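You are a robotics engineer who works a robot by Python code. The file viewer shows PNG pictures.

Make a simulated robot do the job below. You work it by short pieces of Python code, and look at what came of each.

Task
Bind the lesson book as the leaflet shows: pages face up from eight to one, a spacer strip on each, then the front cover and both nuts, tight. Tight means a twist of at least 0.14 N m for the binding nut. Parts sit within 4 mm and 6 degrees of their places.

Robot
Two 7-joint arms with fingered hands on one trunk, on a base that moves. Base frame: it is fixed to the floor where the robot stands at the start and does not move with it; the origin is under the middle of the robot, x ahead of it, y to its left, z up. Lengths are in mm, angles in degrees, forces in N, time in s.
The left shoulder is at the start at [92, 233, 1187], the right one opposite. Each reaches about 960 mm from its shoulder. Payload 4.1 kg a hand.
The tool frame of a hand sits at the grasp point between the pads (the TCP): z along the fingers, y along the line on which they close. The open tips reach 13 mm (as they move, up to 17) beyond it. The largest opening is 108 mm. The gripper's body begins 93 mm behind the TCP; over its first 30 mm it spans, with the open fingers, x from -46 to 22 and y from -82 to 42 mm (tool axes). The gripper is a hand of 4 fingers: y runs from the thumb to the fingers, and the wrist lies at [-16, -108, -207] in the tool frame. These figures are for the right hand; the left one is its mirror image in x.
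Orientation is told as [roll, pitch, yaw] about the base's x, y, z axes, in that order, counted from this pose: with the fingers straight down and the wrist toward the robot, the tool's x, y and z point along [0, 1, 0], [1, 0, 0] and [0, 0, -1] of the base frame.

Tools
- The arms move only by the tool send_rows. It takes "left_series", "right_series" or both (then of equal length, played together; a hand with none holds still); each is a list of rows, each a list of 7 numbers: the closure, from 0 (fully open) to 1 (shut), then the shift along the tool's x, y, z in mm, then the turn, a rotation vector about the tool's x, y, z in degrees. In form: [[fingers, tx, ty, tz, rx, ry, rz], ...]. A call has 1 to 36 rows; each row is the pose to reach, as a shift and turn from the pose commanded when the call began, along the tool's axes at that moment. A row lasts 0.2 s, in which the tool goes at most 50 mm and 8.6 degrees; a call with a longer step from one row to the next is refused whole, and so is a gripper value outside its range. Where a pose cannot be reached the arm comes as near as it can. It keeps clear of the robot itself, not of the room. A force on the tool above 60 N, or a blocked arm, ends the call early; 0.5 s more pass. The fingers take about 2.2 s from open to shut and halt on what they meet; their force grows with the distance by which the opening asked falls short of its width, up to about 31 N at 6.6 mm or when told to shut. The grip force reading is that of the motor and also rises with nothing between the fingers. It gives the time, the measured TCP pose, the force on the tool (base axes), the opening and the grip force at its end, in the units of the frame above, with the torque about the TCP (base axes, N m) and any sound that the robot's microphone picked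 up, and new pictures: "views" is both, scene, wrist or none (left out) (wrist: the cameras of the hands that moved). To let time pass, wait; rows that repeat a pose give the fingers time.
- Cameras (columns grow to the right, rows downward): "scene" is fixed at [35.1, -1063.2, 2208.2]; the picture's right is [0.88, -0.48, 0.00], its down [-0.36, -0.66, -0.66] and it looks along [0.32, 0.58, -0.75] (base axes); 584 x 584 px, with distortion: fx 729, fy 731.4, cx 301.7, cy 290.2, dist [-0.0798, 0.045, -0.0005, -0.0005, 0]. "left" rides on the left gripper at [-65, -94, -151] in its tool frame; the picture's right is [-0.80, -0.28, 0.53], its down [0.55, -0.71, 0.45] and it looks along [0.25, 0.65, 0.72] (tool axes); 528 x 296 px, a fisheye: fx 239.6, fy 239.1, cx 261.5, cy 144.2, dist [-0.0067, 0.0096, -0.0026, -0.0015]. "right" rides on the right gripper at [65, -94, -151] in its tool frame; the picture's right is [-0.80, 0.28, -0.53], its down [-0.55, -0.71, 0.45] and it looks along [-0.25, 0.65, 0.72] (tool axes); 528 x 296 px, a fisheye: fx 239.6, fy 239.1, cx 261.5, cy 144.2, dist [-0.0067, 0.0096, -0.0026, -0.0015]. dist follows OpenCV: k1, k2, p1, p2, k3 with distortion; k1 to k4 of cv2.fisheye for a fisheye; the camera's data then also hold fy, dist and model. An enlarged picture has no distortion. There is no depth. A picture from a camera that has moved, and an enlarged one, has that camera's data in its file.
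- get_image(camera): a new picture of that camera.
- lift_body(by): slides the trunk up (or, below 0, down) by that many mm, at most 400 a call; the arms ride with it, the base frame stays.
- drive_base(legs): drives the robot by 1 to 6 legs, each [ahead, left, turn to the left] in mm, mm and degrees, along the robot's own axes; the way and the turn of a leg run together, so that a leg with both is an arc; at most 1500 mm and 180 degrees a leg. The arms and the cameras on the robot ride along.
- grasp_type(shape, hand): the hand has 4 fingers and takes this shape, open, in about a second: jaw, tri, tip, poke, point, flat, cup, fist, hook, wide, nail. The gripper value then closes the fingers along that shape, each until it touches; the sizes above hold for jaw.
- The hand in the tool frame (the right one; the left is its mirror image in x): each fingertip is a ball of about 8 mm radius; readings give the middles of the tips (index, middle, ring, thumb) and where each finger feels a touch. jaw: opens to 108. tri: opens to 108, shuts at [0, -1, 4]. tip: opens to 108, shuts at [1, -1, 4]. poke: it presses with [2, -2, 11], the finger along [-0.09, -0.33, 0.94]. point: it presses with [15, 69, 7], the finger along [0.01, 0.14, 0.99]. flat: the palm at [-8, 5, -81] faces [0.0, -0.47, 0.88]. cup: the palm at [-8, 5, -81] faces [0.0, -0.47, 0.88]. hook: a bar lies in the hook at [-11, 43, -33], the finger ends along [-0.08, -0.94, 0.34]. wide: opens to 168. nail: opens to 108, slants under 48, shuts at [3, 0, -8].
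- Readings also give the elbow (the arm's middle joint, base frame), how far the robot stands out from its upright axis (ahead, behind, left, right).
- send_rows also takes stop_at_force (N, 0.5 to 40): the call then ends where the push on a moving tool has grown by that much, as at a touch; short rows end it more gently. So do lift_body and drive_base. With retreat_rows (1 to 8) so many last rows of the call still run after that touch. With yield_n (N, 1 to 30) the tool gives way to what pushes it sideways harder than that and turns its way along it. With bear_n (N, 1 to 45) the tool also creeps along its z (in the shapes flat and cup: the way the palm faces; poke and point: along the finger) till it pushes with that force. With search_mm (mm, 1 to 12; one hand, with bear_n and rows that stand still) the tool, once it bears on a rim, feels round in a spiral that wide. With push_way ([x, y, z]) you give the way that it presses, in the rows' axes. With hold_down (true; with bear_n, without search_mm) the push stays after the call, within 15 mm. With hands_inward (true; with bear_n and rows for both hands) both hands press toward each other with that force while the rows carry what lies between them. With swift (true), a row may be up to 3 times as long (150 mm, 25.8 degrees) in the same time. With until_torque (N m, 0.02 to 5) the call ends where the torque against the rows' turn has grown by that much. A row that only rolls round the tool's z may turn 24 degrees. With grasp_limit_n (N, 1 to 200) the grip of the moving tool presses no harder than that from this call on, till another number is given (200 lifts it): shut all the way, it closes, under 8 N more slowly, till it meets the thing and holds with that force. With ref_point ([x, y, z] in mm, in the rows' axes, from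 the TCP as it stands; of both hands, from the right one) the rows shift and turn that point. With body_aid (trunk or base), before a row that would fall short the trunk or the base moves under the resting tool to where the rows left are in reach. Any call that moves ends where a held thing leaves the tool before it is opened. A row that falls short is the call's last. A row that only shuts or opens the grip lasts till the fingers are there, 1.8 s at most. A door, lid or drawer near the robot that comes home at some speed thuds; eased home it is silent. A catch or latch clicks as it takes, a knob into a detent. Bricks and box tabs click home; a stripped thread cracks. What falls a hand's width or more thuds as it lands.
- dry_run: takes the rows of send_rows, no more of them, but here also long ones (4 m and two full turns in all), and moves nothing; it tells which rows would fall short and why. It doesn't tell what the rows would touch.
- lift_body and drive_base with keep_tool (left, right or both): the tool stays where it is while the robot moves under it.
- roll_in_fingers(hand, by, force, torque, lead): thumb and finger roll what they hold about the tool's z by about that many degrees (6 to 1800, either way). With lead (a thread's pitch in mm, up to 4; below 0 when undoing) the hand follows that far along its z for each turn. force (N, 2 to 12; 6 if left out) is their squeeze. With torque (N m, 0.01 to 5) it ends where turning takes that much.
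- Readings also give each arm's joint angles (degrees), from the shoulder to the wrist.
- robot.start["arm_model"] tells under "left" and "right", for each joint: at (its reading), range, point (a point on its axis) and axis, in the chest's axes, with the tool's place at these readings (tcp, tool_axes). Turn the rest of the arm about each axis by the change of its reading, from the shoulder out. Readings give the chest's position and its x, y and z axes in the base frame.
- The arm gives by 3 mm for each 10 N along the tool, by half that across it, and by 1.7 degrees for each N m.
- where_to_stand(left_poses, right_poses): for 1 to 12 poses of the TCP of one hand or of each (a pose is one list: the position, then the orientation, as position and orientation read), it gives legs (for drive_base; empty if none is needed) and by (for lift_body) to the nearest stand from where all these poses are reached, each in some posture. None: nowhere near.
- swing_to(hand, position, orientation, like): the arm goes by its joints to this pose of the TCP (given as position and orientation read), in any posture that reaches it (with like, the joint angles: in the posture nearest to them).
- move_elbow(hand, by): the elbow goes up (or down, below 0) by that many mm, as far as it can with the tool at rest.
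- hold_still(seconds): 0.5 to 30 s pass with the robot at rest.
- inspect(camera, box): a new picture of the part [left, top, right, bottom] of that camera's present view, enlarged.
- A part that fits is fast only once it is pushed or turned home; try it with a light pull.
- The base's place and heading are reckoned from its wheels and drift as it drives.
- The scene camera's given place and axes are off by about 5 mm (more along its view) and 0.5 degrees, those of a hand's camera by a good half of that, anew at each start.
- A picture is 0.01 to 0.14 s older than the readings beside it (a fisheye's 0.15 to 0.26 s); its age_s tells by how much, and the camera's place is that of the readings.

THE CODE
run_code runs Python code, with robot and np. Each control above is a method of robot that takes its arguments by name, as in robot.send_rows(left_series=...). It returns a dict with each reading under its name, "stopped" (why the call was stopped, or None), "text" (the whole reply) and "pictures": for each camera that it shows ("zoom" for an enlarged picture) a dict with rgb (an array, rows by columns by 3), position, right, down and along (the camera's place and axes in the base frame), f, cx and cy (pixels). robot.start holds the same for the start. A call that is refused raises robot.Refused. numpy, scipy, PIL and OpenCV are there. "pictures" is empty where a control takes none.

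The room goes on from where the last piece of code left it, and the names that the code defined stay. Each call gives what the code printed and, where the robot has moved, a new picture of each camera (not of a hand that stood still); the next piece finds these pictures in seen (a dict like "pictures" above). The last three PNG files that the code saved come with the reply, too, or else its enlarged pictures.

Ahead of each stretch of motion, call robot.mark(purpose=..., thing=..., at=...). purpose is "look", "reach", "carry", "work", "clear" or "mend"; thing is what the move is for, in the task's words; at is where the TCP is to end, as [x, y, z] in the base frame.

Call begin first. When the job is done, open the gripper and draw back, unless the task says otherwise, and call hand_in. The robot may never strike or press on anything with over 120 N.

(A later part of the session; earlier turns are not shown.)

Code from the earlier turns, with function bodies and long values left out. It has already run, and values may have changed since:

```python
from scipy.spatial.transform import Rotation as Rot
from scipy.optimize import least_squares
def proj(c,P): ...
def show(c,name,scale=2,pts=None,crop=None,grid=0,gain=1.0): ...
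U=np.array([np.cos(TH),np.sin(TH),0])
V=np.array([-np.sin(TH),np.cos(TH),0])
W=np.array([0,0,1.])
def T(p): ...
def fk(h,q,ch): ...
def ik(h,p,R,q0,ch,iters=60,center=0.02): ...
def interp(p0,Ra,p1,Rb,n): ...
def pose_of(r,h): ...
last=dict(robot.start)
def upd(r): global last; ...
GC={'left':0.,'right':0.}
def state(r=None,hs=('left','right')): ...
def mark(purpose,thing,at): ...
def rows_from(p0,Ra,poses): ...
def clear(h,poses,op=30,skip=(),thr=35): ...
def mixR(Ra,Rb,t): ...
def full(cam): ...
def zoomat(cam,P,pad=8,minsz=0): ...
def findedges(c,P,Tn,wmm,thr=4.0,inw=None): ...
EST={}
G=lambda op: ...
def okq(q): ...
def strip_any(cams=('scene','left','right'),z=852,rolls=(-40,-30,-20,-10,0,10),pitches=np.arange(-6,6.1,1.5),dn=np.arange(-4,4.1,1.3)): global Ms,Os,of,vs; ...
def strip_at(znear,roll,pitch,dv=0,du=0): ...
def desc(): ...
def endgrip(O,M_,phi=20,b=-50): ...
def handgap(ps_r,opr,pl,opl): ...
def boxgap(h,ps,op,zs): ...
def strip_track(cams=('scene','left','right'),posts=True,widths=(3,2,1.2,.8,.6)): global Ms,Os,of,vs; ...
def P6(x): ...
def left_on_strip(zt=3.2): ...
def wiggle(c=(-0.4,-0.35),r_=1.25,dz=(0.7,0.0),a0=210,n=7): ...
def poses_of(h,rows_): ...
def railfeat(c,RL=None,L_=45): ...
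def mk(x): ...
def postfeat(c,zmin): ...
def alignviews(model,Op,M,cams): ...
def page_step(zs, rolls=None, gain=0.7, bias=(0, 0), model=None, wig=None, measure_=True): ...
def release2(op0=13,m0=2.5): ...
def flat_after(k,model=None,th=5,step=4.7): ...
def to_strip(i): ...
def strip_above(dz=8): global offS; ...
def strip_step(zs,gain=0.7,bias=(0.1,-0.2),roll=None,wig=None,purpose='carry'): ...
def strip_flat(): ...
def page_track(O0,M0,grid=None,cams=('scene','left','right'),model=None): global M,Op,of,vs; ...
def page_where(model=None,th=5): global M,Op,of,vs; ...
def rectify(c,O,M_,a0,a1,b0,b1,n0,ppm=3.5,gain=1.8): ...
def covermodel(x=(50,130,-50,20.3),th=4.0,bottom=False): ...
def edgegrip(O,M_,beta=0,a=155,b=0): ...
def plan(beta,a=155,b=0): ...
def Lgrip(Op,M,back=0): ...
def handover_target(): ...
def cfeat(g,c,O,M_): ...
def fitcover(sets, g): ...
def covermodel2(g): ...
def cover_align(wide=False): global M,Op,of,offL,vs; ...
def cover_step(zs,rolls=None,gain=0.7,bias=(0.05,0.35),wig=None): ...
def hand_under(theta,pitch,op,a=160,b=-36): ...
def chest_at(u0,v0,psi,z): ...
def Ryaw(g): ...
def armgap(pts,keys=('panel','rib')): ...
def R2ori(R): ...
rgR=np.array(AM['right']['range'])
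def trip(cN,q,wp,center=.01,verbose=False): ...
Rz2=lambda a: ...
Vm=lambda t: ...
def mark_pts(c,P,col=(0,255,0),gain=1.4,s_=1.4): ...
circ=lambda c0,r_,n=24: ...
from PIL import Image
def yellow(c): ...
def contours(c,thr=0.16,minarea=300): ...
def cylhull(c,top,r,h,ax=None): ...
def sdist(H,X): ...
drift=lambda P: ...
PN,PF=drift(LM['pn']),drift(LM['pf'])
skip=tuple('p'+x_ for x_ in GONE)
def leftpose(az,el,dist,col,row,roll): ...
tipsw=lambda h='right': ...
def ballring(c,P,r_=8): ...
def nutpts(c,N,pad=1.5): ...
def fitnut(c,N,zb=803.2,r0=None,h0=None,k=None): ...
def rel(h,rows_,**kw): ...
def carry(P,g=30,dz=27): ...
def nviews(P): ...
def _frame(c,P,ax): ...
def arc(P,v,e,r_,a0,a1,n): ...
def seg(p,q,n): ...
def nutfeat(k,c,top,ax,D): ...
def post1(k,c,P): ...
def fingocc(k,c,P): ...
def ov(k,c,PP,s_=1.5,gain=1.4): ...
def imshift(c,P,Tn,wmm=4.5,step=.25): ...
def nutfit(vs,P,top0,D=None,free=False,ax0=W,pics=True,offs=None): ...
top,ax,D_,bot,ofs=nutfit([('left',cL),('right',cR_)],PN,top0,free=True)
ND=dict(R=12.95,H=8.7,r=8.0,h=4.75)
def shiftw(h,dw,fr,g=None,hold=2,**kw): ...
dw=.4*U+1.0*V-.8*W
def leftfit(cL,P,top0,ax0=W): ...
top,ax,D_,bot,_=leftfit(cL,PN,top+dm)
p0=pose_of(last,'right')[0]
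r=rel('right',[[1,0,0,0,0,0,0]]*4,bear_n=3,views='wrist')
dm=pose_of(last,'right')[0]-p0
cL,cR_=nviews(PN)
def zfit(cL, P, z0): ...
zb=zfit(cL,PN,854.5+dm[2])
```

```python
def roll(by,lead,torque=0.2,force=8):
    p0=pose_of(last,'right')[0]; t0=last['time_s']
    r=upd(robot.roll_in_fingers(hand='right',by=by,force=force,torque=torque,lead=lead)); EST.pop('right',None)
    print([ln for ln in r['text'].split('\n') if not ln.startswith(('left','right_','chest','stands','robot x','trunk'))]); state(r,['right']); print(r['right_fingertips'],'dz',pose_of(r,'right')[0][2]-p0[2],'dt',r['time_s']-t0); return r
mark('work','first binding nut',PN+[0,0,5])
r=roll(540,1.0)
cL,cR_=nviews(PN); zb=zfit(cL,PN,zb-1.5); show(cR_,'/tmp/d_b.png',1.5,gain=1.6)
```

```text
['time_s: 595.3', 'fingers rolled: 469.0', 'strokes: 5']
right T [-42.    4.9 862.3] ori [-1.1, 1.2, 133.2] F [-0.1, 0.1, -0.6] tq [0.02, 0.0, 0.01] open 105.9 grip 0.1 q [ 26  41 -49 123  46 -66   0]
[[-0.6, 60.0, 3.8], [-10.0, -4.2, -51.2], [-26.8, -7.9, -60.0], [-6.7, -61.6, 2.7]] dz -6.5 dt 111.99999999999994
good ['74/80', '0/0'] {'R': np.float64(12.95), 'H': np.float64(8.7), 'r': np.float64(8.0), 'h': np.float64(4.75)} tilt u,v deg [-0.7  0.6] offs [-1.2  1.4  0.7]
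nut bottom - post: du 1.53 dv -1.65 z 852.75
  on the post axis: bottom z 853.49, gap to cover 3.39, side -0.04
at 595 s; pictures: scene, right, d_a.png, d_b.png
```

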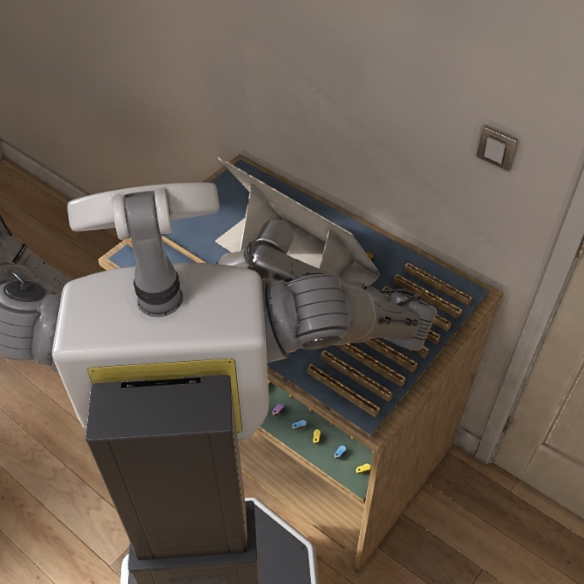

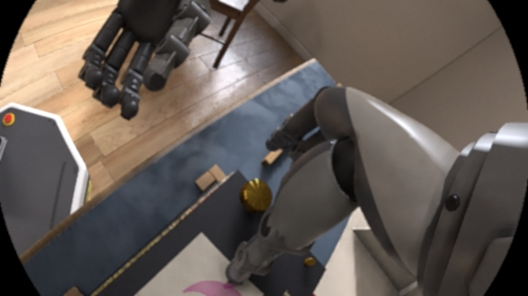

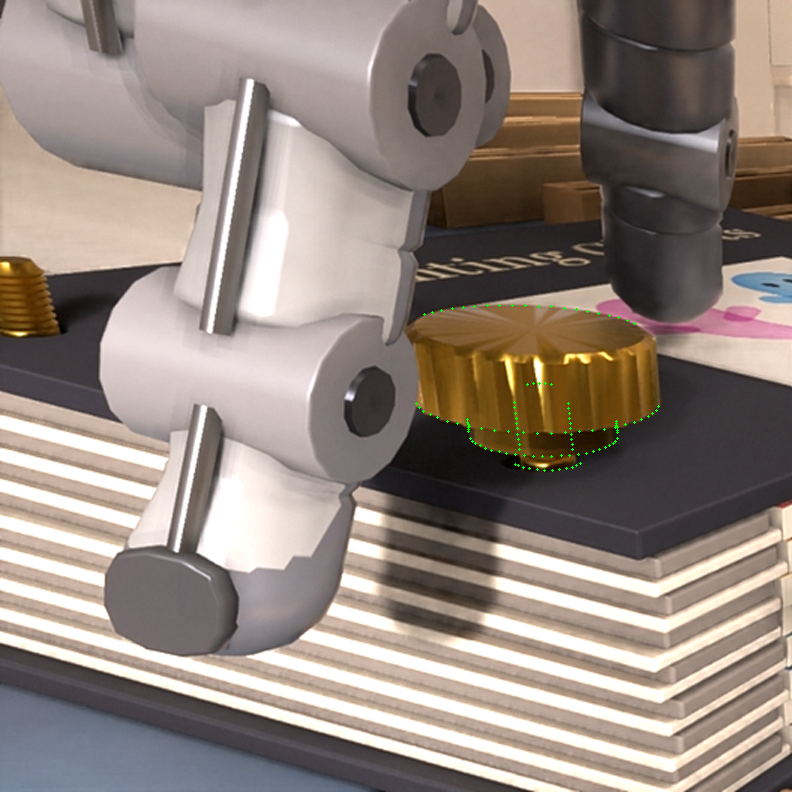

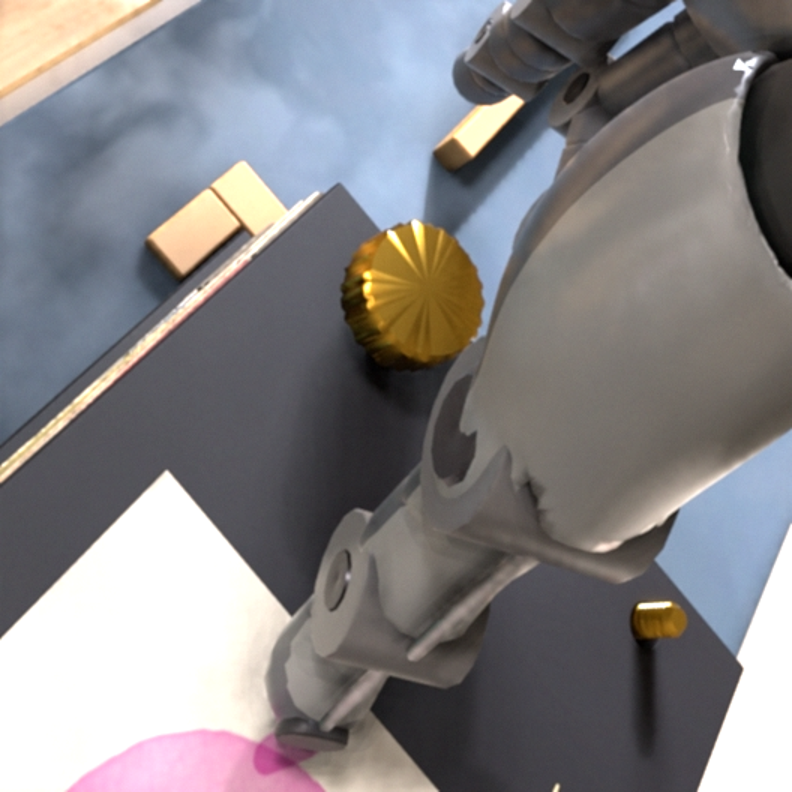

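```python
print(r['text'])
for k in['left','right','scene']: show(full(k),f'/tmp/v_{k}.png',2,gain=1.2)
```

```text
time_s: 595.3
left_position: [358.9, -28.9, 879.6]
left_orientation: [90.8, 58.1, -111.6]
left_contact_force: [-0.6, -0.3, -0.3]
left_mean force: [0.16, -0.04, 0.02]
left_ft_torque: [-0.01, -0.01, 0.0]
left_opening: 21.8
left_gripper_force: 0.1
left_shape: jaw
left_fingertips: [[-9.0, 19.2, 4.9], [9.5, 18.8, 5.3], [26.5, 19.0, 0.1], [1.5, -19.4, 3.3]]
left_joint angles: [69.2, 44.3, -123.1, 113.3, 26.2, 15.1, -125.6]
left_elbow: [-58.1, 167.1, 1212.1]
right_position: [450.1, 46.0, 862.3]
right_orientation: [-1.1, 1.2, 133.2]
right_contact_force: [-0.1, 0.1, -0.6]
right_mean force: [-0.04, -0.01, -0.18]
right_ft_torque: [0.02, 0.0, 0.01]
right_opening: 105.9
right_gripper_force: 0.1
right_shape: tip
right_fingertips: [[-0.6, 60.0, 3.8], [-10.0, -4.2, -51.2], [-26.8, -7.9, -60.0], [-6.7, -61.6, 2.7]]
right_joint angles: [25.8, 40.7, -48.9, 122.6, 45.7, -65.7, 0.1]
right_elbow: [688.6, -324.4, 1024.9]
trunk travel left (down, up): [-794.0, 146.0]
robot x, y, heading: [169.3, -379.5, 67.4]
stands out: [560.0, 289.0, 502.0, 537.0]
chest position: [171.7, -376.0, 1287.5]
chest axes: [[0.3881, 0.9216, -0.0036], [-0.9216, 0.3881, 0.0001], [0.0015, 0.0033, 1.0]]
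fingers rolled: 469.0
strokes: 5
at 595 s; pictures: v_left.png, v_right.png, v_scene.png
```

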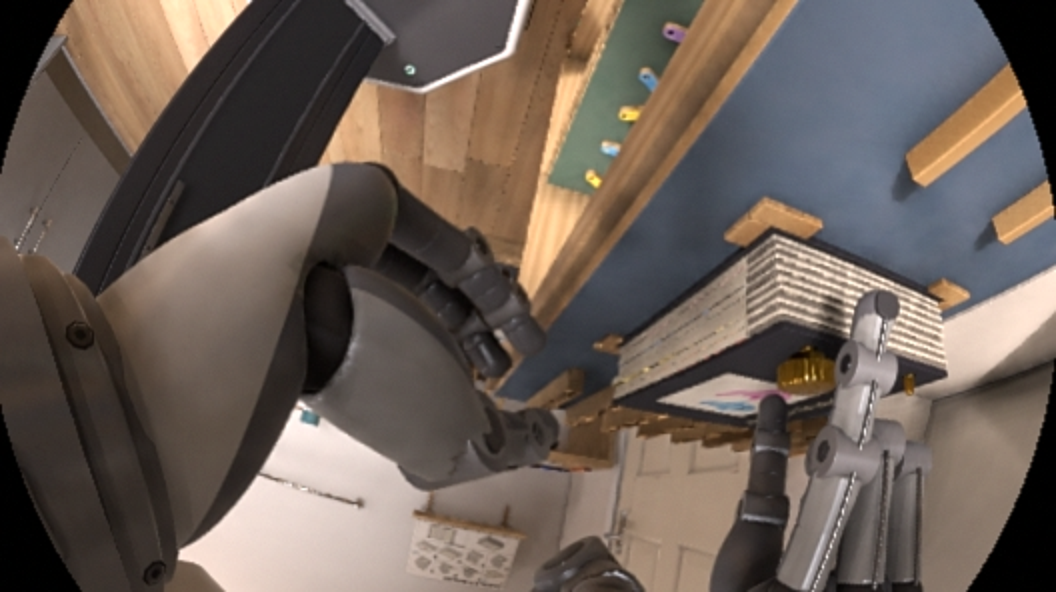

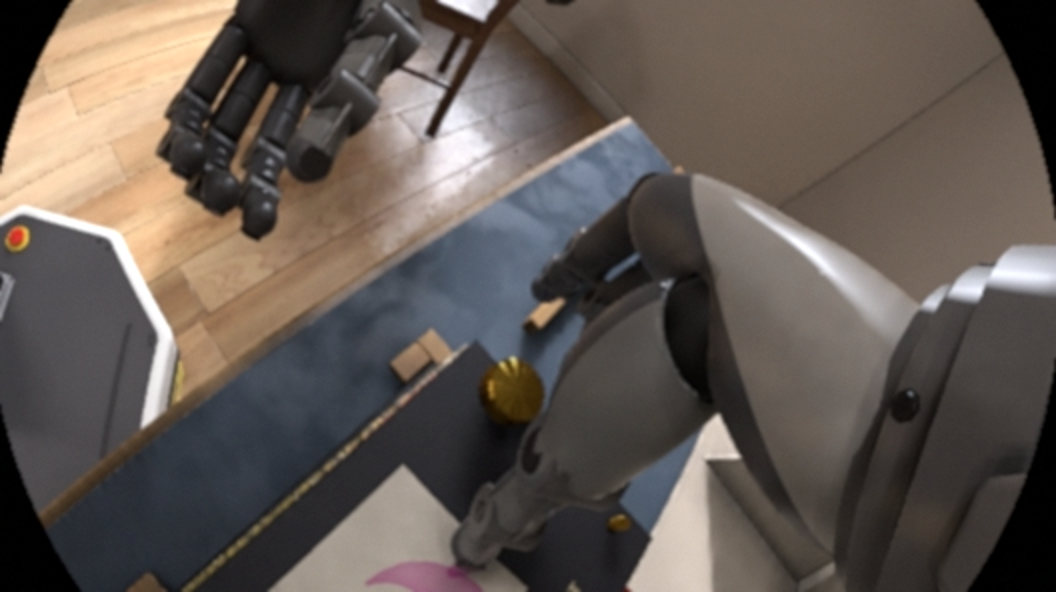

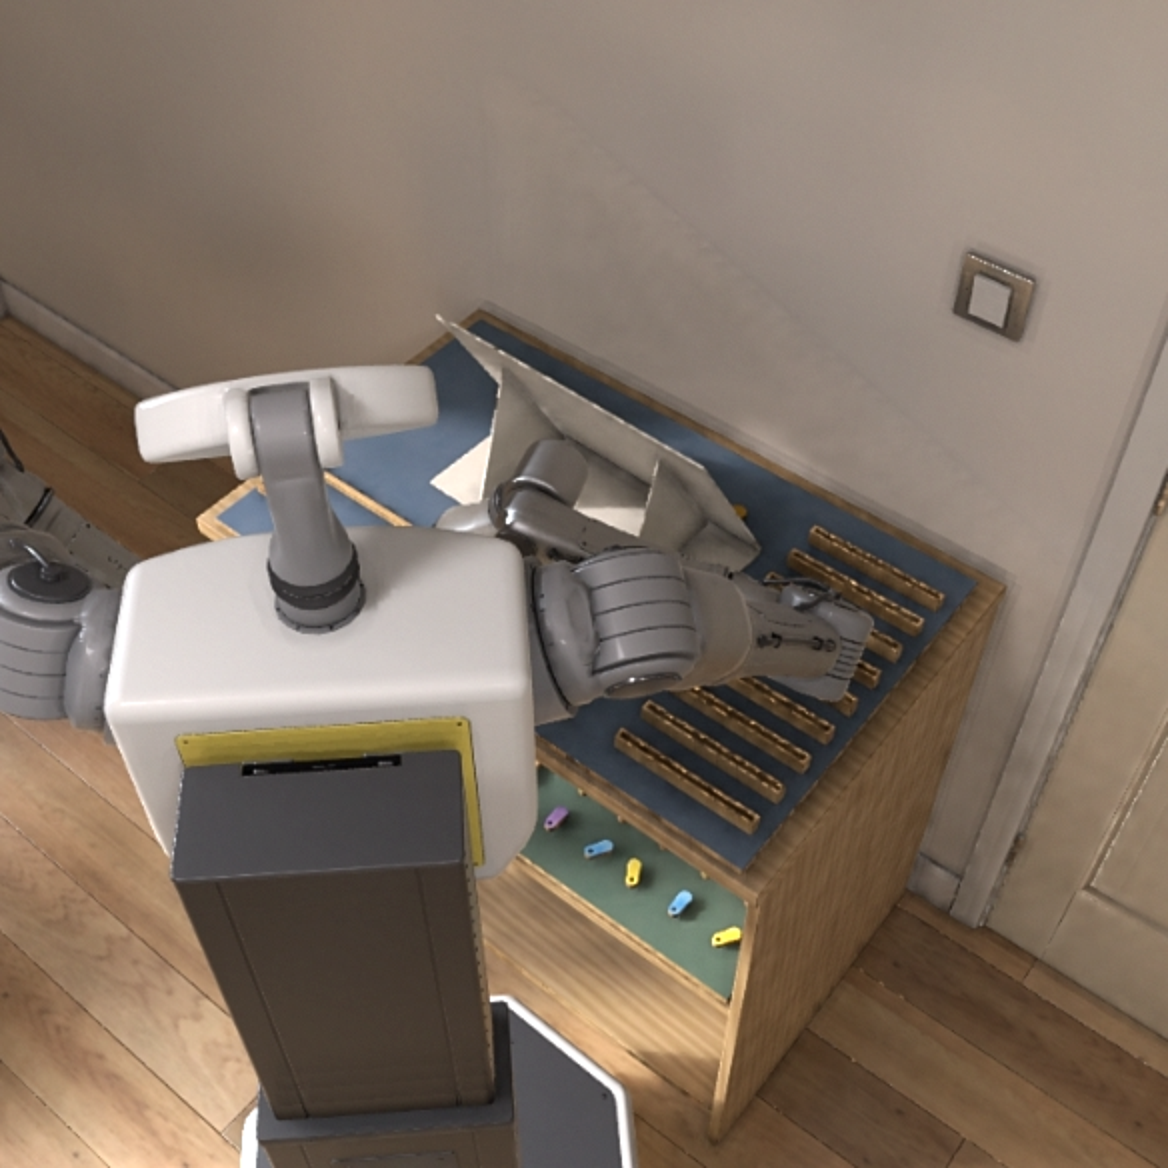

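```python
ch=(np.array(last['chest position']),np.array(last['chest axes']).T); q0=np.array(last['right_joint angles']); pl_=pose_of(last,'left')
for nm,P in(('near',PN),('far',PF)):
    P_=P*[1,1,0]+[0,0,866]; q=q0.copy()
    for pp_,RR in interp(*pose_of(last,'right'),P_,Ryaw(-19),4): q=ik('right',pp_,RR,q,ch,iters=8,center=.01)[0]
    qs=q.copy(); res_={}
    for seq in(range(-20,-81,-10),range(-20,201,10)):
        q=qs.copy()
        for g in seq:
            q,ep,er,pts=ik('right',P_,Ryaw(g),q,ch,iters=8,center=.01)
            res_[g]=(q.round().astype(int),round(ep+er,1),T(pts[3]).round().astype(int),'arm',round(armgap(pts)),clear('right',[(P_,Ryaw(g))],36,skip+('table','posts','strips'),90),'left',int(handgap([(P_,Ryaw(g))],36,pl_,22)[0]))
    print(nm)
    for g in sorted(res_):
        if g%20==0: print(g,*res_[g])
```

```text
near
-80 [ 47  42 -58 105  95 -75 -66] 0.0 [  91 -341 1112] arm 9 {'panel': 13} left 39
-60 [ 41  45 -55 112  85 -66 -46] 0.0 [  85 -380 1097] arm 14 {'panel': 20} left 51
-40 [ 34  45 -52 118  68 -61 -23] 0.0 [  68 -412 1072] arm 33 {'panel': 40} left 65
-20 [ 26  42 -49 122  48 -64  -1] 0.0 [  35 -433 1033] arm 67 {'panel': 70} left 83
0 [ 20  37 -47 125  29 -70  19] 0.0 [  -4 -437  998] arm 105 {} left 84
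20 [ 16  30 -47 125  12 -79  36] 0.0 [ -46 -426  965] arm 146 {} left 72
40 [ 14  22 -47 123  -2 -90  49] 0.0 [ -89 -401  940] arm 184 {} left 60
60 [  13   14  -47  118  -15 -100   61] 0.0 [-130 -367  925] arm 216 {} left 53
80 [  13    5  -44  112  -26 -108   71] 0.0 [-172 -329  919] arm 236 {} left 50
100 [  13   -4  -39  103  -36 -115   80] 0.0 [-213 -286  922] arm 241 {} left 55
120 [  13  -17  -27   94  -50 -115   87] 3.8 [-270 -235  939] arm 234 {} left 64
140 [  16  -23  -14   85  -59 -115   99] 34.5 [-282 -199  959] arm 199 {} left 65
160 [  23  -23   -2   79  -63 -115  113] 102.5 [-255 -176  972] arm 136 {} left 73
180 [  31  -23   14   76  -66 -115  127] 169.3 [-226 -149  992] arm 67 {} left 60
200 [  40  -23   31   76  -69 -115  141] 228.0 [-199 -121 1020] arm 11 {'panel': 75} left 41
far
-80 [ 48  42 -53  92  99 -81 -78] 0.0 [  95 -336 1122] arm -43 {'panel': -53, 'rib': 51} left 116
-60 [ 43  45 -50 100  92 -71 -59] 0.0 [  92 -376 1110] arm -44 {'panel': -54, 'rib': 57} left 123
-40 [ 37  47 -48 107  80 -62 -36] 0.0 [  82 -411 1093] arm -29 {'panel': -39, 'rib': 45} left 136
-20 [ 30  46 -45 113  61 -60 -11] 0.0 [  60 -435 1064] arm 0 {'panel': -10, 'rib': 54} left 154
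0 [ 24  42 -43 117  40 -63  12] 0.0 [  30 -444 1031] arm 36 {'panel': 26, 'rib': 81} left 146
20 [ 20  36 -42 119  22 -72  32] 0.0 [  -5 -435  996] arm 73 {'panel': 64} left 120
40 [ 18  29 -42 118   7 -83  47] 0.0 [ -40 -412  968] arm 109 {'panel': 82} left 105
60 [ 18  21 -41 114  -5 -94  61] 0.0 [ -72 -378  949] arm 137 {'panel': 84} left 105
80 [  18   13  -39  109  -15 -105   72] 0.0 [-104 -337  938] arm 155 {'panel': 90} left 116
100 [  20    5  -35  101  -23 -113   83] 0.0 [-137 -293  936] arm 161 {} left 121
120 [  21   -7  -25   91  -37 -115   89] 8.7 [-186 -239  943] arm 154 {} left 122
140 [  25  -19   -8   81  -51 -115   97] 7.1 [-231 -181  969] arm 134 {} left 130
160 [  33  -23    9   72  -60 -115  111] 40.1 [-224 -142  998] arm 84 {'panel': 61, 'rib': 83} left 140
180 [  42  -23   27   66  -64 -115  126] 89.2 [-197 -113 1028] arm 21 {'panel': 30, 'rib': 52} left 138
200 [  53  -23   48   62  -68 -115  142] 114.9 [-173  -84 1067] arm -24 {'panel': 6, 'rib': 45} left 120
at 595 s; pictures: none, as the robot has not moved
```

```python
def ik_el(p,R,q,ch,zel,iters=40):
    q=np.array(q,float)
    for it in range(iters):
        pp,RR,pts,axs=fk('right',q,ch); e=np.r_[(p-pp)/300,Rot.from_matrix(R@RR.T).as_rotvec(),(zel-pts[3][2])/300]
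        Je=np.cross(axs,pts[3]-pts)[:,2]/300; Je[3:]=0
        J=np.vstack([np.cross(axs,pp-pts).T/300,axs.T,Je]); dq=np.degrees(J.T@np.linalg.solve(J@J.T+1e-4*np.eye(7),e)); m=np.abs(dq).max()
        q=q+dq*min(1,8/m)
        if m<.01: break
    return q,fk('right',q,ch)[2]
for nm,P in(('near',PN),('far',PF)):
  for zel in(1025,1120,1220):
    q=q0.copy(); P_=P*[1,1,0]+[0,0,865]; print(nm,zel)
    for g in range(-40,181,10):
        q,pts=ik_el(P_,Ryaw(g),q,ch,zel)
        if g in(-40,0,40,80,120,150,180): print('  ',g,q.round().astype(int),'margin',round(np.minimum(q-rgR[:,0],rgR[:,1]-q).min()),T(pts[3]).round(),'arm',round(armgap(pts)))
```

```text
near 1025
   -40 [ 27  38 -42 117  65 -72 -28] margin 27 [  29. -410. 1025.] arm 50
   0 [ 24  42 -54 125  29 -65  26] margin 19 [  26. -439. 1025.] arm 94
   40 [ 30  38 -67 125   6 -86  75] margin 19 [  30. -400. 1025.] arm 119
   80 [  38   29  -74  120   10 -114  114] margin 1 [  22. -322. 1025.] arm 102
   120 [  42   21  -69  110   30 -133  153] margin -18 [   0. -262. 1025.] arm 90
   150 [  43   17  -61  102   48 -139  182] margin -24 [ -15. -237. 1025.] arm 98
   180 [  42   14  -51   95   63 -139  211] margin -39 [ -21. -227. 1025.] arm 103
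near 1120
   -40 [ 42  51 -64 118  70 -51 -19] margin 26 [  97. -405. 1120.] arm 24
   0 [ 42  52 -77 125  24 -52  47] margin 19 [  96. -419. 1120.] arm 64
   40 [ 48  46 -89 126  10 -80  96] margin 18 [  97. -362. 1120.] arm 72
   80 [  55   35  -92  123   26 -107  135] margin 8 [  82. -280. 1120.] arm 41
   120 [  58   28  -85  114   53 -120  172] margin -5 [  60. -228. 1120.] arm 34
   150 [  59   25  -78  105   71 -122  197] margin -25 [  51. -211. 1120.] arm 40
   180 [  58   25  -71   97   85 -119  219] margin -47 [  51. -211. 1120.] arm 40
near 1220
   -40 [ 62  55 -92 118  70 -30  -9] margin 26 [ 133. -365. 1220.] arm 34
   0 [  64   55 -105  122   11  -39   74] margin 22 [ 133. -366. 1220.] arm 64
   40 [  69   46 -113  127   11  -73  117] margin 17 [ 124. -298. 1220.] arm 82
   80 [  74   35 -111  125   37  -95  152] margin 19 [  97. -220. 1220.] arm 94
   120 [  76   28 -103  115   66 -103  182] margin -10 [  73. -178. 1220.] arm 103
   150 [  76   27  -97  106   85 -102  201] margin -29 [  66. -167. 1220.] arm 106
   180 [ 75  27 -93  97  99 -98 219] margin -47 [  69. -172. 1220.] arm 96
far 1025
   -40 [ 28  36 -32 106  71 -78 -40] margin 37 [  30. -398. 1025.] arm -30
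   0 [ 23  41 -42 117  40 -64  11] margin 27 [  25. -442. 1025.] arm 36
   40 [ 26  40 -55 119  12 -78  63] margin 25 [  28. -423. 1025.] arm 86
   80 [  34   33  -63  114    9 -106  102] margin 9 [  28. -354. 1025.] arm 92
   120 [  39   24  -61  104   22 -127  137] margin -12 [  10. -285. 1025.] arm 88
   150 [  41   18  -53   94   35 -136  164] margin -21 [  -7. -249. 1025.] arm 93
   180 [  42   14  -42   85   46 -140  191] margin -25 [ -23. -225. 1025.] arm 68
far 1120
   -40 [ 41  51 -55 107  82 -56 -35] margin 37 [  97. -409. 1120.] arm -30
   0 [ 38  54 -66 117  39 -48  30] margin 27 [  93. -441. 1120.] arm 22
   40 [ 43  51 -78 120  15 -71  84] margin 24 [  97. -405. 1120.] arm 57
   80 [ 51  42 -84 117  23 -99 123] margin 16 [  93. -328. 1120.] arm 47
   120 [  55   33  -80  108   46 -117  158] margin -2 [  76. -265. 1120.] arm 34
   150 [  57   29  -74   98   63 -121  183] margin -11 [  65. -237. 1120.] arm 32
   180 [  57   27  -67   89   78 -121  206] margin -34 [  59. -227. 1120.] arm 34
far 1220
   -40 [ 60  57 -83 108  93 -36 -34] margin 36 [ 133. -380. 1220.] arm -30
   0 [ 60  60 -97 116  26 -31  56] margin 28 [ 132. -401. 1220.] arm 26
   40 [  64   54 -105  120   14  -62  106] margin 24 [ 132. -355. 1220.] arm 61
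   80 [  70   43 -106  119   33  -89  140] margin 25 [ 118. -277. 1220.] arm 76
   120 [  73   35 -100  110   61 -101  170] margin 2 [  97. -221. 1220.] arm 84
   150 [  74   32  -96   99   80 -103  189] margin -17 [  86. -199. 1220.] arm 81
   180 [  74   31  -91   89   96 -101  207] margin -35 [  83. -193. 1220.] arm 58
at 595 s; pictures: none, as the robot has not moved
```

```python
def nut_in_tool(P,ztop,pic=True):
    c=zoomat('right',np.array([np.r_[P[:2],ztop],np.r_[P[:2],ztop-14]]),pad=30); top0=np.r_[P[:2],ztop]
    A,Ta=nutfeat('right',c,top0,W,ND); m=~fingocc('right',c,A); sh=imshift(c,A[m],Ta[m]); x=np.zeros(2)
    for it,w in enumerate((1,.7,.5)):
        t_=top0+np.r_[x,0]; A,Ta=nutfeat('right',c,t_,W,ND); ok,e,nr,ppm=findedges(c,A+(sh if it==0 else 0),Ta,w); ok&=m
        s=least_squares(lambda x:(((proj(c,nutfeat('right',c,top0+np.r_[x,0],W,ND)[0])-e)*nr).sum(1)/ppm)[ok],x,loss='soft_l1',f_scale=.25); x=s.x
    t_=top0+np.r_[x,0]; p,R=pose_of(last,'right'); print('nut top T',T(t_).round(1),'in tool',(R.T@(t_-p)).round(2),'good',(np.abs(s.fun)<.3).sum(),m.sum())
    if pic: Image.fromarray(ov('right',c,nutfeat('right',c,t_,W,ND)[0][m])).save('/tmp/d_b.png')
    return t_
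tN=nut_in_tool(PN,zb+13.45)
```

```text
nut top T [-40.2   4.  866.9] in tool [-1.53 -1.53 -4.58] good 58 92
at 595 s; pictures: d_b.png
```

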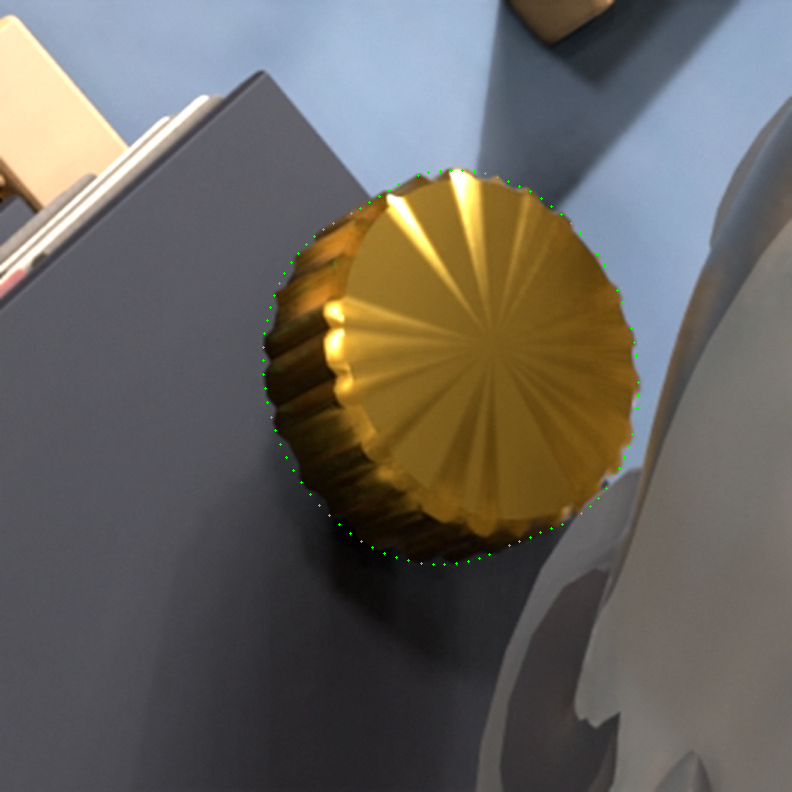

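```python
p,R=pose_of(last,'right'); tgt=p+R@np.array([-.8,-1.3,0]); tgt[2]=864.5; GS,GE=-35,80
ps=[(G(34),p+(tgt-p)*.8,mixR(R,Ryaw(GS),.5)),(G(34),tgt,Ryaw(GS)),(1,tgt,Ryaw(GS))]
rowsA=rows_from(p,R,ps); print(np.round(rowsA,2))
print(robot.dry_run(right_series=rows_from(p,R,ps+[(1,tgt,Ryaw(g_)) for g_ in np.linspace(GS,GE,6)[1:]]))['text'][:200])
r=rel('right',rowsA,grasp_limit_n=8,views='none')
def fwd(ang,tq=0.12,step=23.5,**kw):
    n=int(np.ceil(ang/step)); r=rel('right',[[1,0,0,0,0,0,a_] for a_ in np.linspace(0,ang,n+1)[1:]],until_torque=tq,views='none',**kw); print('  elbow',T(r['right_elbow']).round()); return r
r=fwd(GE-GS)
cL=zoomat('left',np.array([PN-[0,0,12],PN+[0,0,10]]),pad=26); zb=zfit(cL,PN,zb-.3)
```

```text
[[  0.69  -0.67  -1.08  -1.73  -0.67   0.47  -7.67]
 [  0.69  -0.84  -1.35  -2.16  -1.34   0.93 -15.33]
 [  1.    -0.84  -1.35  -2.16  -1.34   0.93 -15.33]]
every row is in reach
right fingertips at the last pose, as now bent (base frame): [[502.0, 78.0, 861.0], [454.0, 35.0, 916.0], [460.0, 18.0, 925.0], [405.0, 6.0, 863.0]]
t 599.2 stopped None ['right_touch: [[0.3, 13.8, 4.0], -, -, [0.7, -12.3, 3.3]]']
right T [-40.4   4.3 865.6] ori [0.0, 0.2, 148.1] F [-0.4, 0.2, -0.6] tq [0.04, 0.02, 0.04] open 24.2 grip 7.9 q [ 31  44 -50 119  62 -63 -17]
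[[0.5, 18.9, 3.8], [-8.5, -3.9, -56.4], [-27.2, -6.9, -65.7], [-0.6, -18.0, 3.5]]
t 600.7 stopped None ['right_touch: [[-0.4, 13.7, 4.1], -, -, [0.2, -11.1, 2.9]]']
right T [-40.6   5.4 867.1] ori [0.0, -0.2, 33.5] F [0.2, -0.9, -0.2] tq [0.0, 0.0, 0.02] open 22.6 grip 8.1 q [  13    5  -45  112  -26 -109   72]
[[0.0, 19.0, 4.1], [-8.8, -3.6, -63.5], [-27.3, -3.8, -70.5], [0.2, -17.6, 2.9]]
  elbow [-169. -331.  920.]
good ['68/72', '0/0'] {'R': np.float64(12.95), 'H': np.float64(8.7), 'r': np.float64(8.0), 'h': np.float64(4.75)} tilt u,v deg [-0.5  0.5] offs [-1.2  1.4  0.7]
nut bottom - post: du 1.46 dv -0.42 z 852.01
  on the post axis: bottom z 852.44, gap to cover 2.34, side 0.77
at 601 s; pictures: scene, right, d_a.png
```

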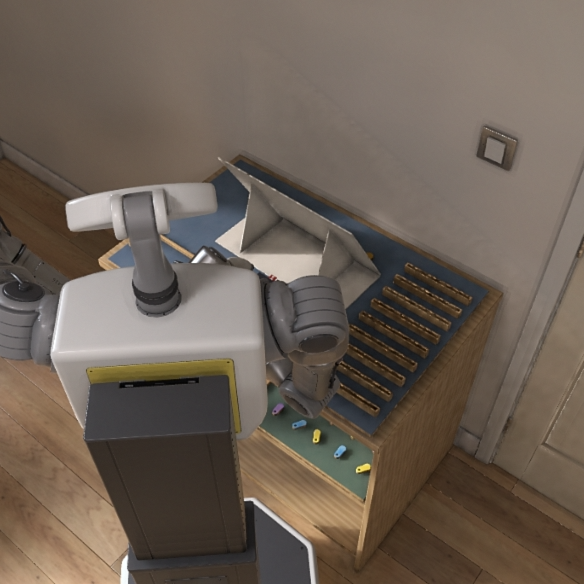

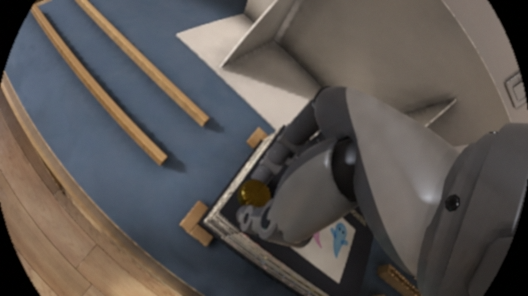

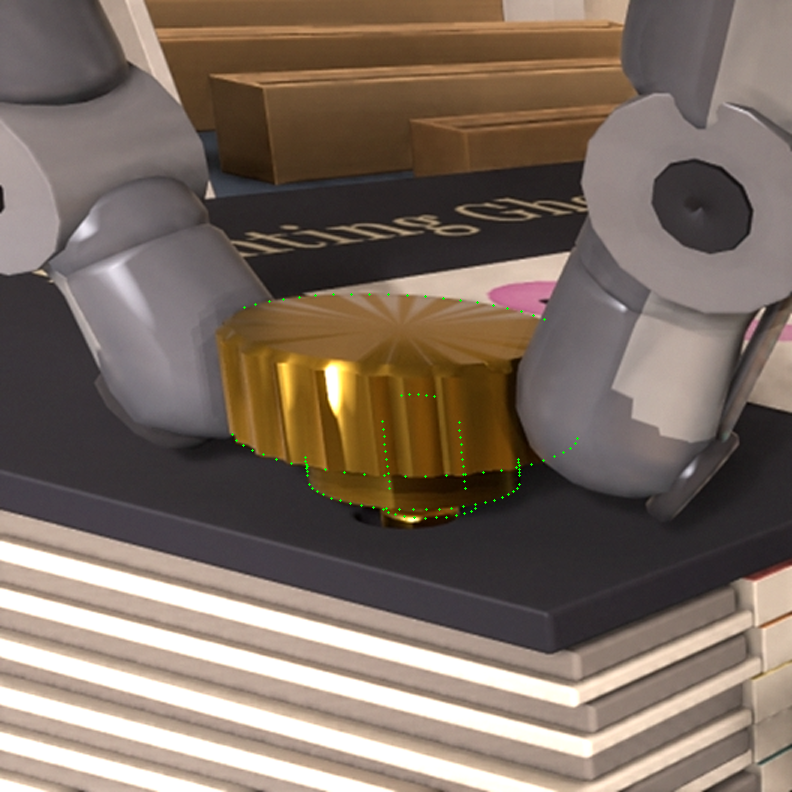

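```python
def back(ang,dz=0,op=36,dxy=(0,0),step=23.5,**kw):
    n=int(np.ceil(ang/step)); g=G(op); s_=[dxy[0],dxy[1],dz]; rows_=[[g,0,0,0,0,0,0]]
    if any(s_): rows_+=[[g,*s_,0,0,-8]]; As=np.linspace(8,ang,int(np.ceil((ang-8)/step))+1)[1:]
    else: As=np.linspace(0,ang,n+1)[1:]
    rows_+=[[g,*s_,0,0,-a_] for a_ in As]; rows_+=[[1,*s_,0,0,-ang]]
    r=rel('right',rows_,views='none',**kw); print('  elbow',T(r['right_elbow']).round()); return r
TOT=469+115
for i in range(4):
    r=back(115,dz=1.0 if i==0 else 0)
    if r['stopped'] or r['right_opening']<19: break
    r=fwd(115); TOT+=115
    if r['stopped'] or T(r['right_elbow'])[2]<895: break
print(TOT)
cL=zoomat('left',np.array([PN-[0,0,12],PN+[0,0,10]]),pad=26); zb=zfit(cL,PN,zb-1.2)
```

```text
t 604.4 stopped None ['right_touch: [[-0.8, 12.8, 5.5], -, -, [0.7, -12.5, 2.6]]']
right T [-39.8   4.1 864.1] ori [-0.2, 0.1, 148.2] F [-1.7, 1.0, 0.3] tq [0.0, 0.01, 0.01] open 20.2 grip 7.7 q [ 32  45 -52 120  62 -61 -16]
[[0.4, 17.7, 5.3], [-8.9, -3.3, -56.3], [-26.8, -6.6, -64.8], [-1.5, -17.4, 2.7]]
  elbow [  62. -420. 1062.]
t 606.0 stopped None ['right_touch: [[-0.4, 13.1, 4.4], -, -, [0.6, -12.9, 2.9]]']
right T [-40.1   4.  864.5] ori [0.0, -0.2, 33.1] F [-0.6, 2.2, -0.6] tq [0.01, -0.02, 0.01] open 19.5 grip 8.2 q [  13    6  -45  112  -25 -109   73]
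[[1.3, 17.6, 4.5], [-9.0, -2.2, -63.0], [-26.2, -3.6, -70.5], [-1.1, -19.4, 3.5]]
  elbow [-165. -330.  918.]
t 609.7 stopped None ['right_touch: [[0.5, 13.9, 4.4], -, -, [1.1, -12.2, 2.8]]']
right T [-39.7   3.5 864.2] ori [-0.2, 0.0, 148.1] F [1.3, -0.4, 0.7] tq [-0.01, -0.02, 0.03] open 25.8 grip 8.5 q [ 32  45 -52 120  62 -60 -16]
[[1.1, 19.4, 4.6], [-9.0, -4.3, -56.2], [-26.6, -7.3, -63.9], [-0.1, -17.2, 2.6]]
  elbow [  66. -421. 1067.]
t 611.2 stopped None ['right_touch: [[0.0, 12.8, 3.5], -, -, [0.0, -12.0, 2.9]]']
right T [-41.3   3.3 863.2] ori [0.1, 0.0, 33.3] F [-0.5, -1.8, 0.3] tq [-0.02, -0.02, 0.05] open 24.4 grip 8.2 q [  13    6  -46  112  -24 -109   73]
[[1.8, 18.7, 4.3], [-8.5, -1.6, -63.8], [-26.4, -4.7, -70.4], [-1.4, -18.5, 2.4]]
  elbow [-163. -333.  919.]
t 614.9 stopped None ['right_touch: [[0.5, 13.6, 4.0], -, -, [0.5, -12.0, 2.8]]']
right T [-40.2   3.2 864.1] ori [-0.1, 0.1, 148.1] F [-0.4, 0.5, -0.9] tq [0.01, 0.03, 0.0] open 23.5 grip 8.7 q [ 34  46 -54 120  63 -59 -15]
[[1.1, 19.8, 3.9], [-9.6, -3.9, -56.5], [-27.5, -7.3, -65.0], [-0.3, -18.1, 3.1]]
  elbow [  70. -420. 1073.]
t 616.4 stopped None ['right_touch: [[-0.6, 12.8, 3.5], -, -, [-0.3, -12.0, 2.6]]']
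right T [-40.8   3.6 862.7] ori [0.2, -0.2, 33.6] F [-1.1, -0.4, 0.5] tq [-0.04, -0.02, 0.01] open 23.2 grip 8.1 q [  14    7  -46  112  -24 -110   74]
[[0.0, 17.9, 3.3], [-9.7, -2.7, -62.4], [-26.4, -5.1, -70.8], [-0.8, -18.4, 2.7]]
  elbow [-158. -332.  922.]
t 619.7 stopped None ['right_touch: [[-1.4, 13.7, 4.0], -, -, [1.1, -12.1, 1.7]]']
right T [-40.    3.5 863.9] ori [0.3, 0.0, 148.4] F [-1.8, 0.7, 0.3] tq [0.02, 0.0, 0.0] open 25.7 grip 7.5 q [ 35  47 -56 119  64 -58 -15]
[[-0.5, 18.2, 4.5], [-8.7, -4.2, -51.9], [-26.6, -7.3, -61.4], [-1.5, -18.7, 2.1]]
  elbow [  75. -420. 1080.]
t 621.2 stopped None ['right_touch: [[0.6, 13.1, 4.2], -, -, [-1.3, -11.7, 1.8]]']
right T [-41.2   4.2 864.4] ori [0.3, -0.1, 33.5] F [0.1, -0.4, -0.3] tq [0.03, -0.01, 0.0] open 24.5 grip 6.6 q [  14    8  -47  113  -23 -110   75]
[[1.1, 18.4, 4.3], [-8.7, -1.5, -63.9], [-26.8, -4.6, -71.3], [-1.5, -18.7, 2.1]]
  elbow [-149. -336.  924.]
1044
good ['71/75', '0/0'] {'R': np.float64(12.95), 'H': np.float64(8.7), 'r': np.float64(8.0), 'h': np.float64(4.75)} tilt u,v deg [-0.4  0.8] offs [-1.2  1.4  0.7]
nut bottom - post: du 2.54 dv -0.59 z 850.58
  on the post axis: bottom z 851.31, gap to cover 1.21, side 1.42
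at 621 s; pictures: scene, d_a.png
```

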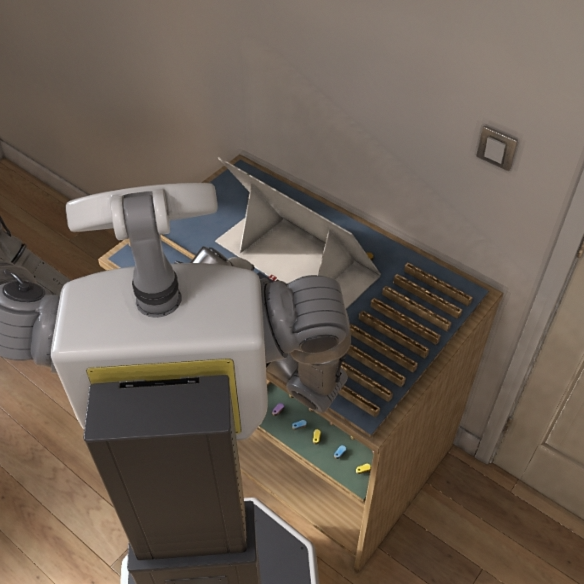

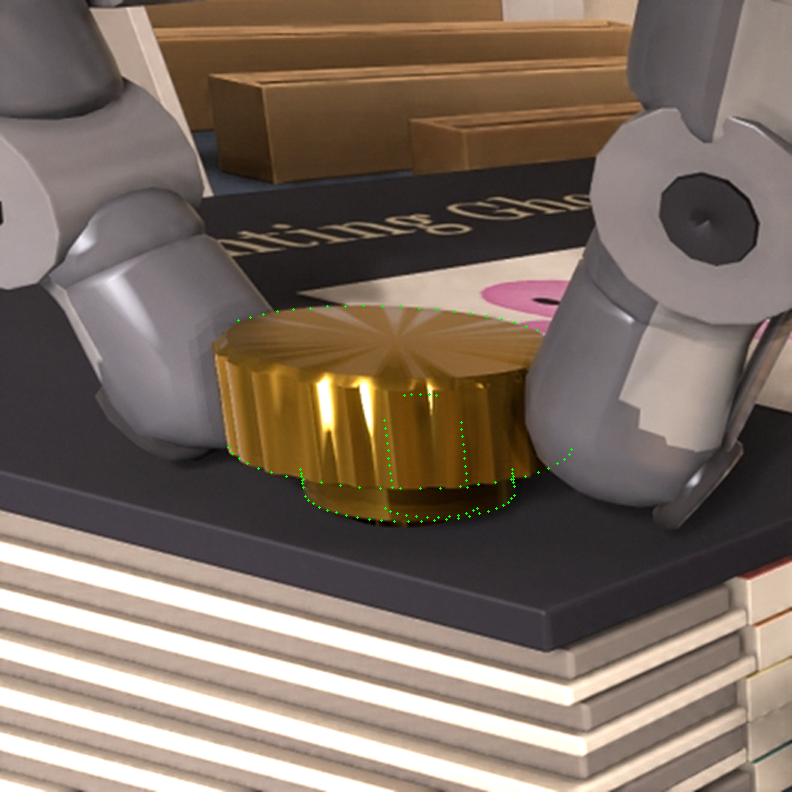

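```python
for i in range(4):
    r=back(110,dz=0)
    if r['stopped'] or r['right_opening']<18: break
    g0=113.5-r['right_orientation'][2]
    r=fwd(110,tq=0.09); TOT+=113.5-r['right_orientation'][2]-g0
    if r['stopped'] or T(r['right_elbow'])[2]<895: break
print(TOT)
cL=zoomat('left',np.array([PN-[0,0,12],PN+[0,0,10]]),pad=26); zb=zfit(cL,PN,zb-1.0)
```

```text
t 624.9 stopped None ['right_touch: [[0.4, 12.9, 5.6], -, -, [-0.1, -12.2, 3.3]]']
right T [-41.5   2.7 863.8] ori [-0.1, -0.1, 143.3] F [-2.4, 1.0, -0.2] tq [-0.01, 0.02, 0.03] open 19.8 grip 7.9 q [ 33  47 -56 121  58 -57  -8]
[[-0.3, 17.9, 5.9], [-8.7, -3.8, -56.3], [-27.1, -7.3, -64.4], [-0.6, -17.6, 3.3]]
  elbow [  70. -426. 1076.]
t 626.6 stopped None ['right_touch: [[-0.9, 13.7, 3.6], -, -, [-0.4, -13.2, 2.6]]']
right T [-40.7   4.6 864. ] ori [0.1, -0.1, 33.4] F [-0.3, 1.4, 0.2] tq [0.0, -0.02, 0.05] open 19.2 grip 7.7 q [  15    8  -47  112  -22 -110   76]
[[0.3, 18.5, 3.6], [-8.7, -3.5, -62.9], [-27.2, -4.8, -71.0], [-1.0, -19.2, 3.2]]
  elbow [-144. -333.  922.]
t 630.3 stopped None ['right_touch: [[0.8, 12.5, 4.5], -, -, [-0.1, -13.1, 3.1]]']
right T [-39.9   3.4 864.7] ori [-0.2, 0.0, 143.1] F [-1.1, 1.7, -0.1] tq [0.0, -0.01, -0.03] open 22.7 grip 3.5 q [ 34  47 -56 121  58 -57  -8]
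[[0.3, 18.5, 3.6], [-9.5, -4.0, -57.1], [-27.2, -8.3, -65.9], [-0.6, -20.2, 2.9]]
  elbow [  70. -425. 1079.]
t 631.8 stopped None ['right_touch: [[0.6, 11.5, 4.4], -, -, [0.1, -13.1, 3.1]]']
right T [-39.8   3.2 864.7] ori [0.0, 0.0, 33.3] F [0.8, 0.5, -0.1] tq [-0.01, -0.03, 0.04] open 21.1 grip 8.0 q [  15    9  -48  113  -22 -111   76]
[[1.1, 17.0, 4.2], [-10.0, -2.0, -63.8], [-26.3, -4.0, -71.2], [-1.2, -19.3, 3.4]]
  elbow [-144. -335.  924.]
t 635.1 stopped None ['right_touch: [[0.0, 13.2, 3.9], -, -, [0.4, -13.2, 3.2]]']
right T [-40.    3.5 864.5] ori [-0.1, 0.1, 143.2] F [-1.0, 2.4, -0.7] tq [0.04, 0.02, -0.03] open 23.7 grip 8.3 q [ 34  47 -57 121  58 -56  -7]
[[0.4, 17.8, 4.3], [-9.6, -2.3, -53.5], [-27.3, -7.7, -62.1], [-0.7, -19.2, 2.9]]
  elbow [  72. -423. 1080.]
t 636.6 stopped None ['right_touch: [[1.1, 13.1, 4.9], -, -, [-0.1, -11.7, 3.0]]']
right T [-41.4   3.8 864.1] ori [0.2, 0.1, 33.5] F [0.9, 0.6, 0.5] tq [0.0, 0.0, 0.04] open 19.9 grip 8.2 q [  16    9  -48  113  -21 -111   77]
[[1.4, 17.0, 5.1], [-8.3, -2.1, -63.7], [-27.6, -4.4, -71.4], [-1.2, -18.8, 2.9]]
  elbow [-140. -335.  925.]
t 640.1 stopped None ['right_touch: [[0.3, 12.9, 4.2], -, -, [0.9, -13.5, 3.3]]']
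right T [-40.2   4.1 864.2] ori [0.1, -0.1, 143.1] F [-1.1, 1.1, 0.1] tq [0.04, -0.01, -0.02] open 21.3 grip 8.2 q [ 35  48 -58 121  58 -55  -7]
[[1.4, 17.0, 5.1], [-8.5, -4.6, -56.8], [-27.4, -7.5, -65.0], [-1.2, -18.8, 2.9]]
  elbow [  76. -426. 1084.]
t 641.7 stopped None ['right_touch: [[1.2, 12.4, 4.3], -, -, [-1.3, -13.2, 3.4]]']
right T [-41.    4.1 863.7] ori [0.0, -0.1, 33.2] F [2.8, -0.6, 0.4] tq [0.0, -0.02, -0.01] open 20.8 grip 8.8 q [  16    9  -48  113  -21 -111   78]
[[0.6, 17.2, 4.5], [-8.8, -2.2, -62.8], [-26.8, -3.9, -71.0], [-1.2, -18.8, 2.9]]
  elbow [-138. -337.  926.]
1483.3000000000002
good ['71/75', '0/0'] {'R': np.float64(12.95), 'H': np.float64(8.7), 'r': np.float64(8.0), 'h': np.float64(4.75)} tilt u,v deg [-0.8  0.5] offs [-1.2  1.4  0.7]
nut bottom - post: du 1.69 dv -2.45 z 850.09
  on the post axis: bottom z 851.09, gap to cover 0.99, side -0.46
at 642 s; pictures: scene, right, d_a.png
```

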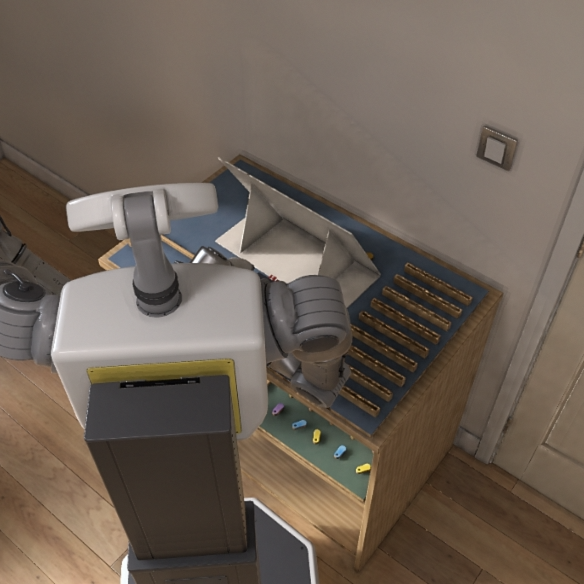

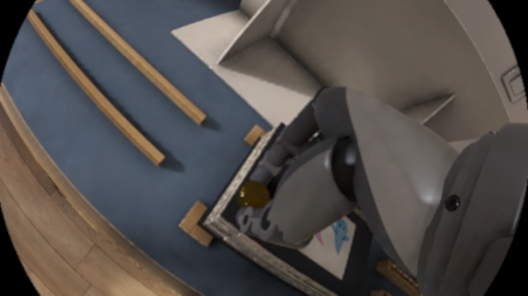

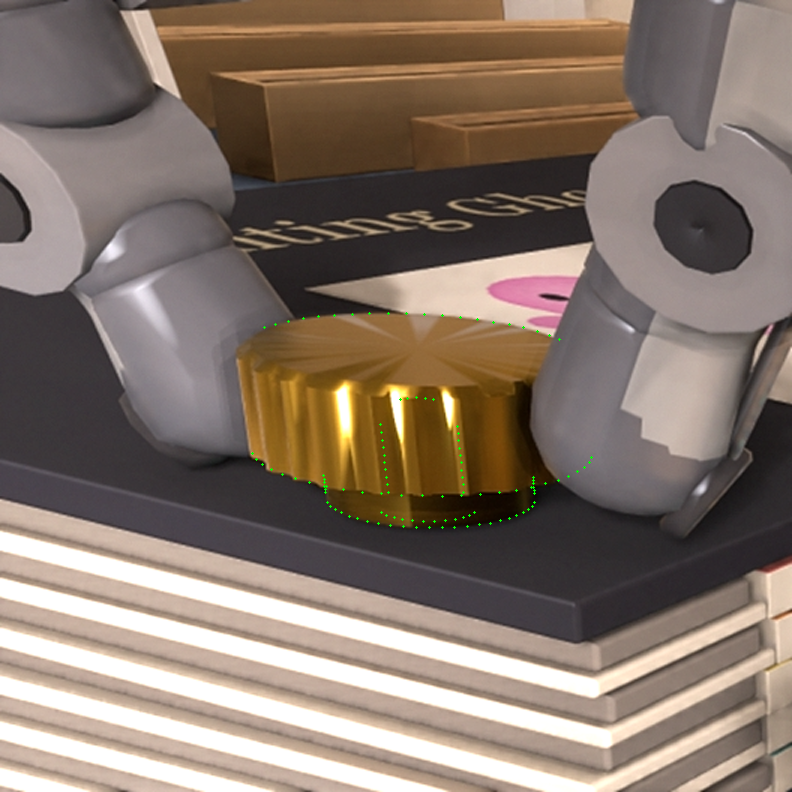

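```python
for i in range(4):
    r=back(110,dz=0)
    if r['stopped'] or r['right_opening']<18: break
    g0=113.5-r['right_orientation'][2]
    r=fwd(110,tq=0.09,step=18.5); TOT+=113.5-r['right_orientation'][2]-g0
    if r['stopped'] or T(r['right_elbow'])[2]<895 or abs(r['right_ft_torque'][2])>.09: break
print(TOT)
cL=zoomat('left',np.array([PN-[0,0,12],PN+[0,0,10]]),pad=26); zb=zfit(cL,PN,zb-.5)
```

```text
t 645.6 stopped None ['right_touch: [[0.1, 12.9, 4.6], -, -, [0.9, -11.7, 3.0]]']
right T [-40.1   3.3 863.8] ori [0.0, -0.1, 143.3] F [-0.5, 0.9, 0.4] tq [0.0, 0.07, 0.05] open 21.8 grip 8.0 q [ 36  48 -59 121  58 -55  -6]
[[1.8, 17.8, 4.3], [-9.1, -2.8, -56.7], [-27.1, -8.2, -64.4], [-1.2, -18.8, 2.9]]
  elbow [  81. -423. 1092.]
t 647.2 stopped None ['right_touch: [[-0.8, 12.3, 3.3], -, -, [1.8, -14.0, 3.0]]']
right T [-40.5   3.7 863.8] ori [0.3, 0.3, 33.6] F [1.8, -1.3, 0.2] tq [-0.01, -0.01, 0.11] open 21.1 grip 8.4 q [  16   10  -49  113  -19 -111   78]
[[1.3, 17.9, 3.8], [-8.5, -4.0, -63.0], [-27.4, -4.8, -70.6], [-0.8, -19.9, 3.4]]
  elbow [-130. -336.  925.]
1593.0000000000002
good ['74/78', '0/0'] {'R': np.float64(12.95), 'H': np.float64(8.7), 'r': np.float64(8.0), 'h': np.float64(4.75)} tilt u,v deg [-0.8  0.5] offs [-1.2  1.4  0.7]
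nut bottom - post: du 1.04 dv -0.01 z 849.02
  on the post axis: bottom z 849.27, gap to cover -0.83, side 0.75
at 647 s; pictures: scene, d_a.png
```

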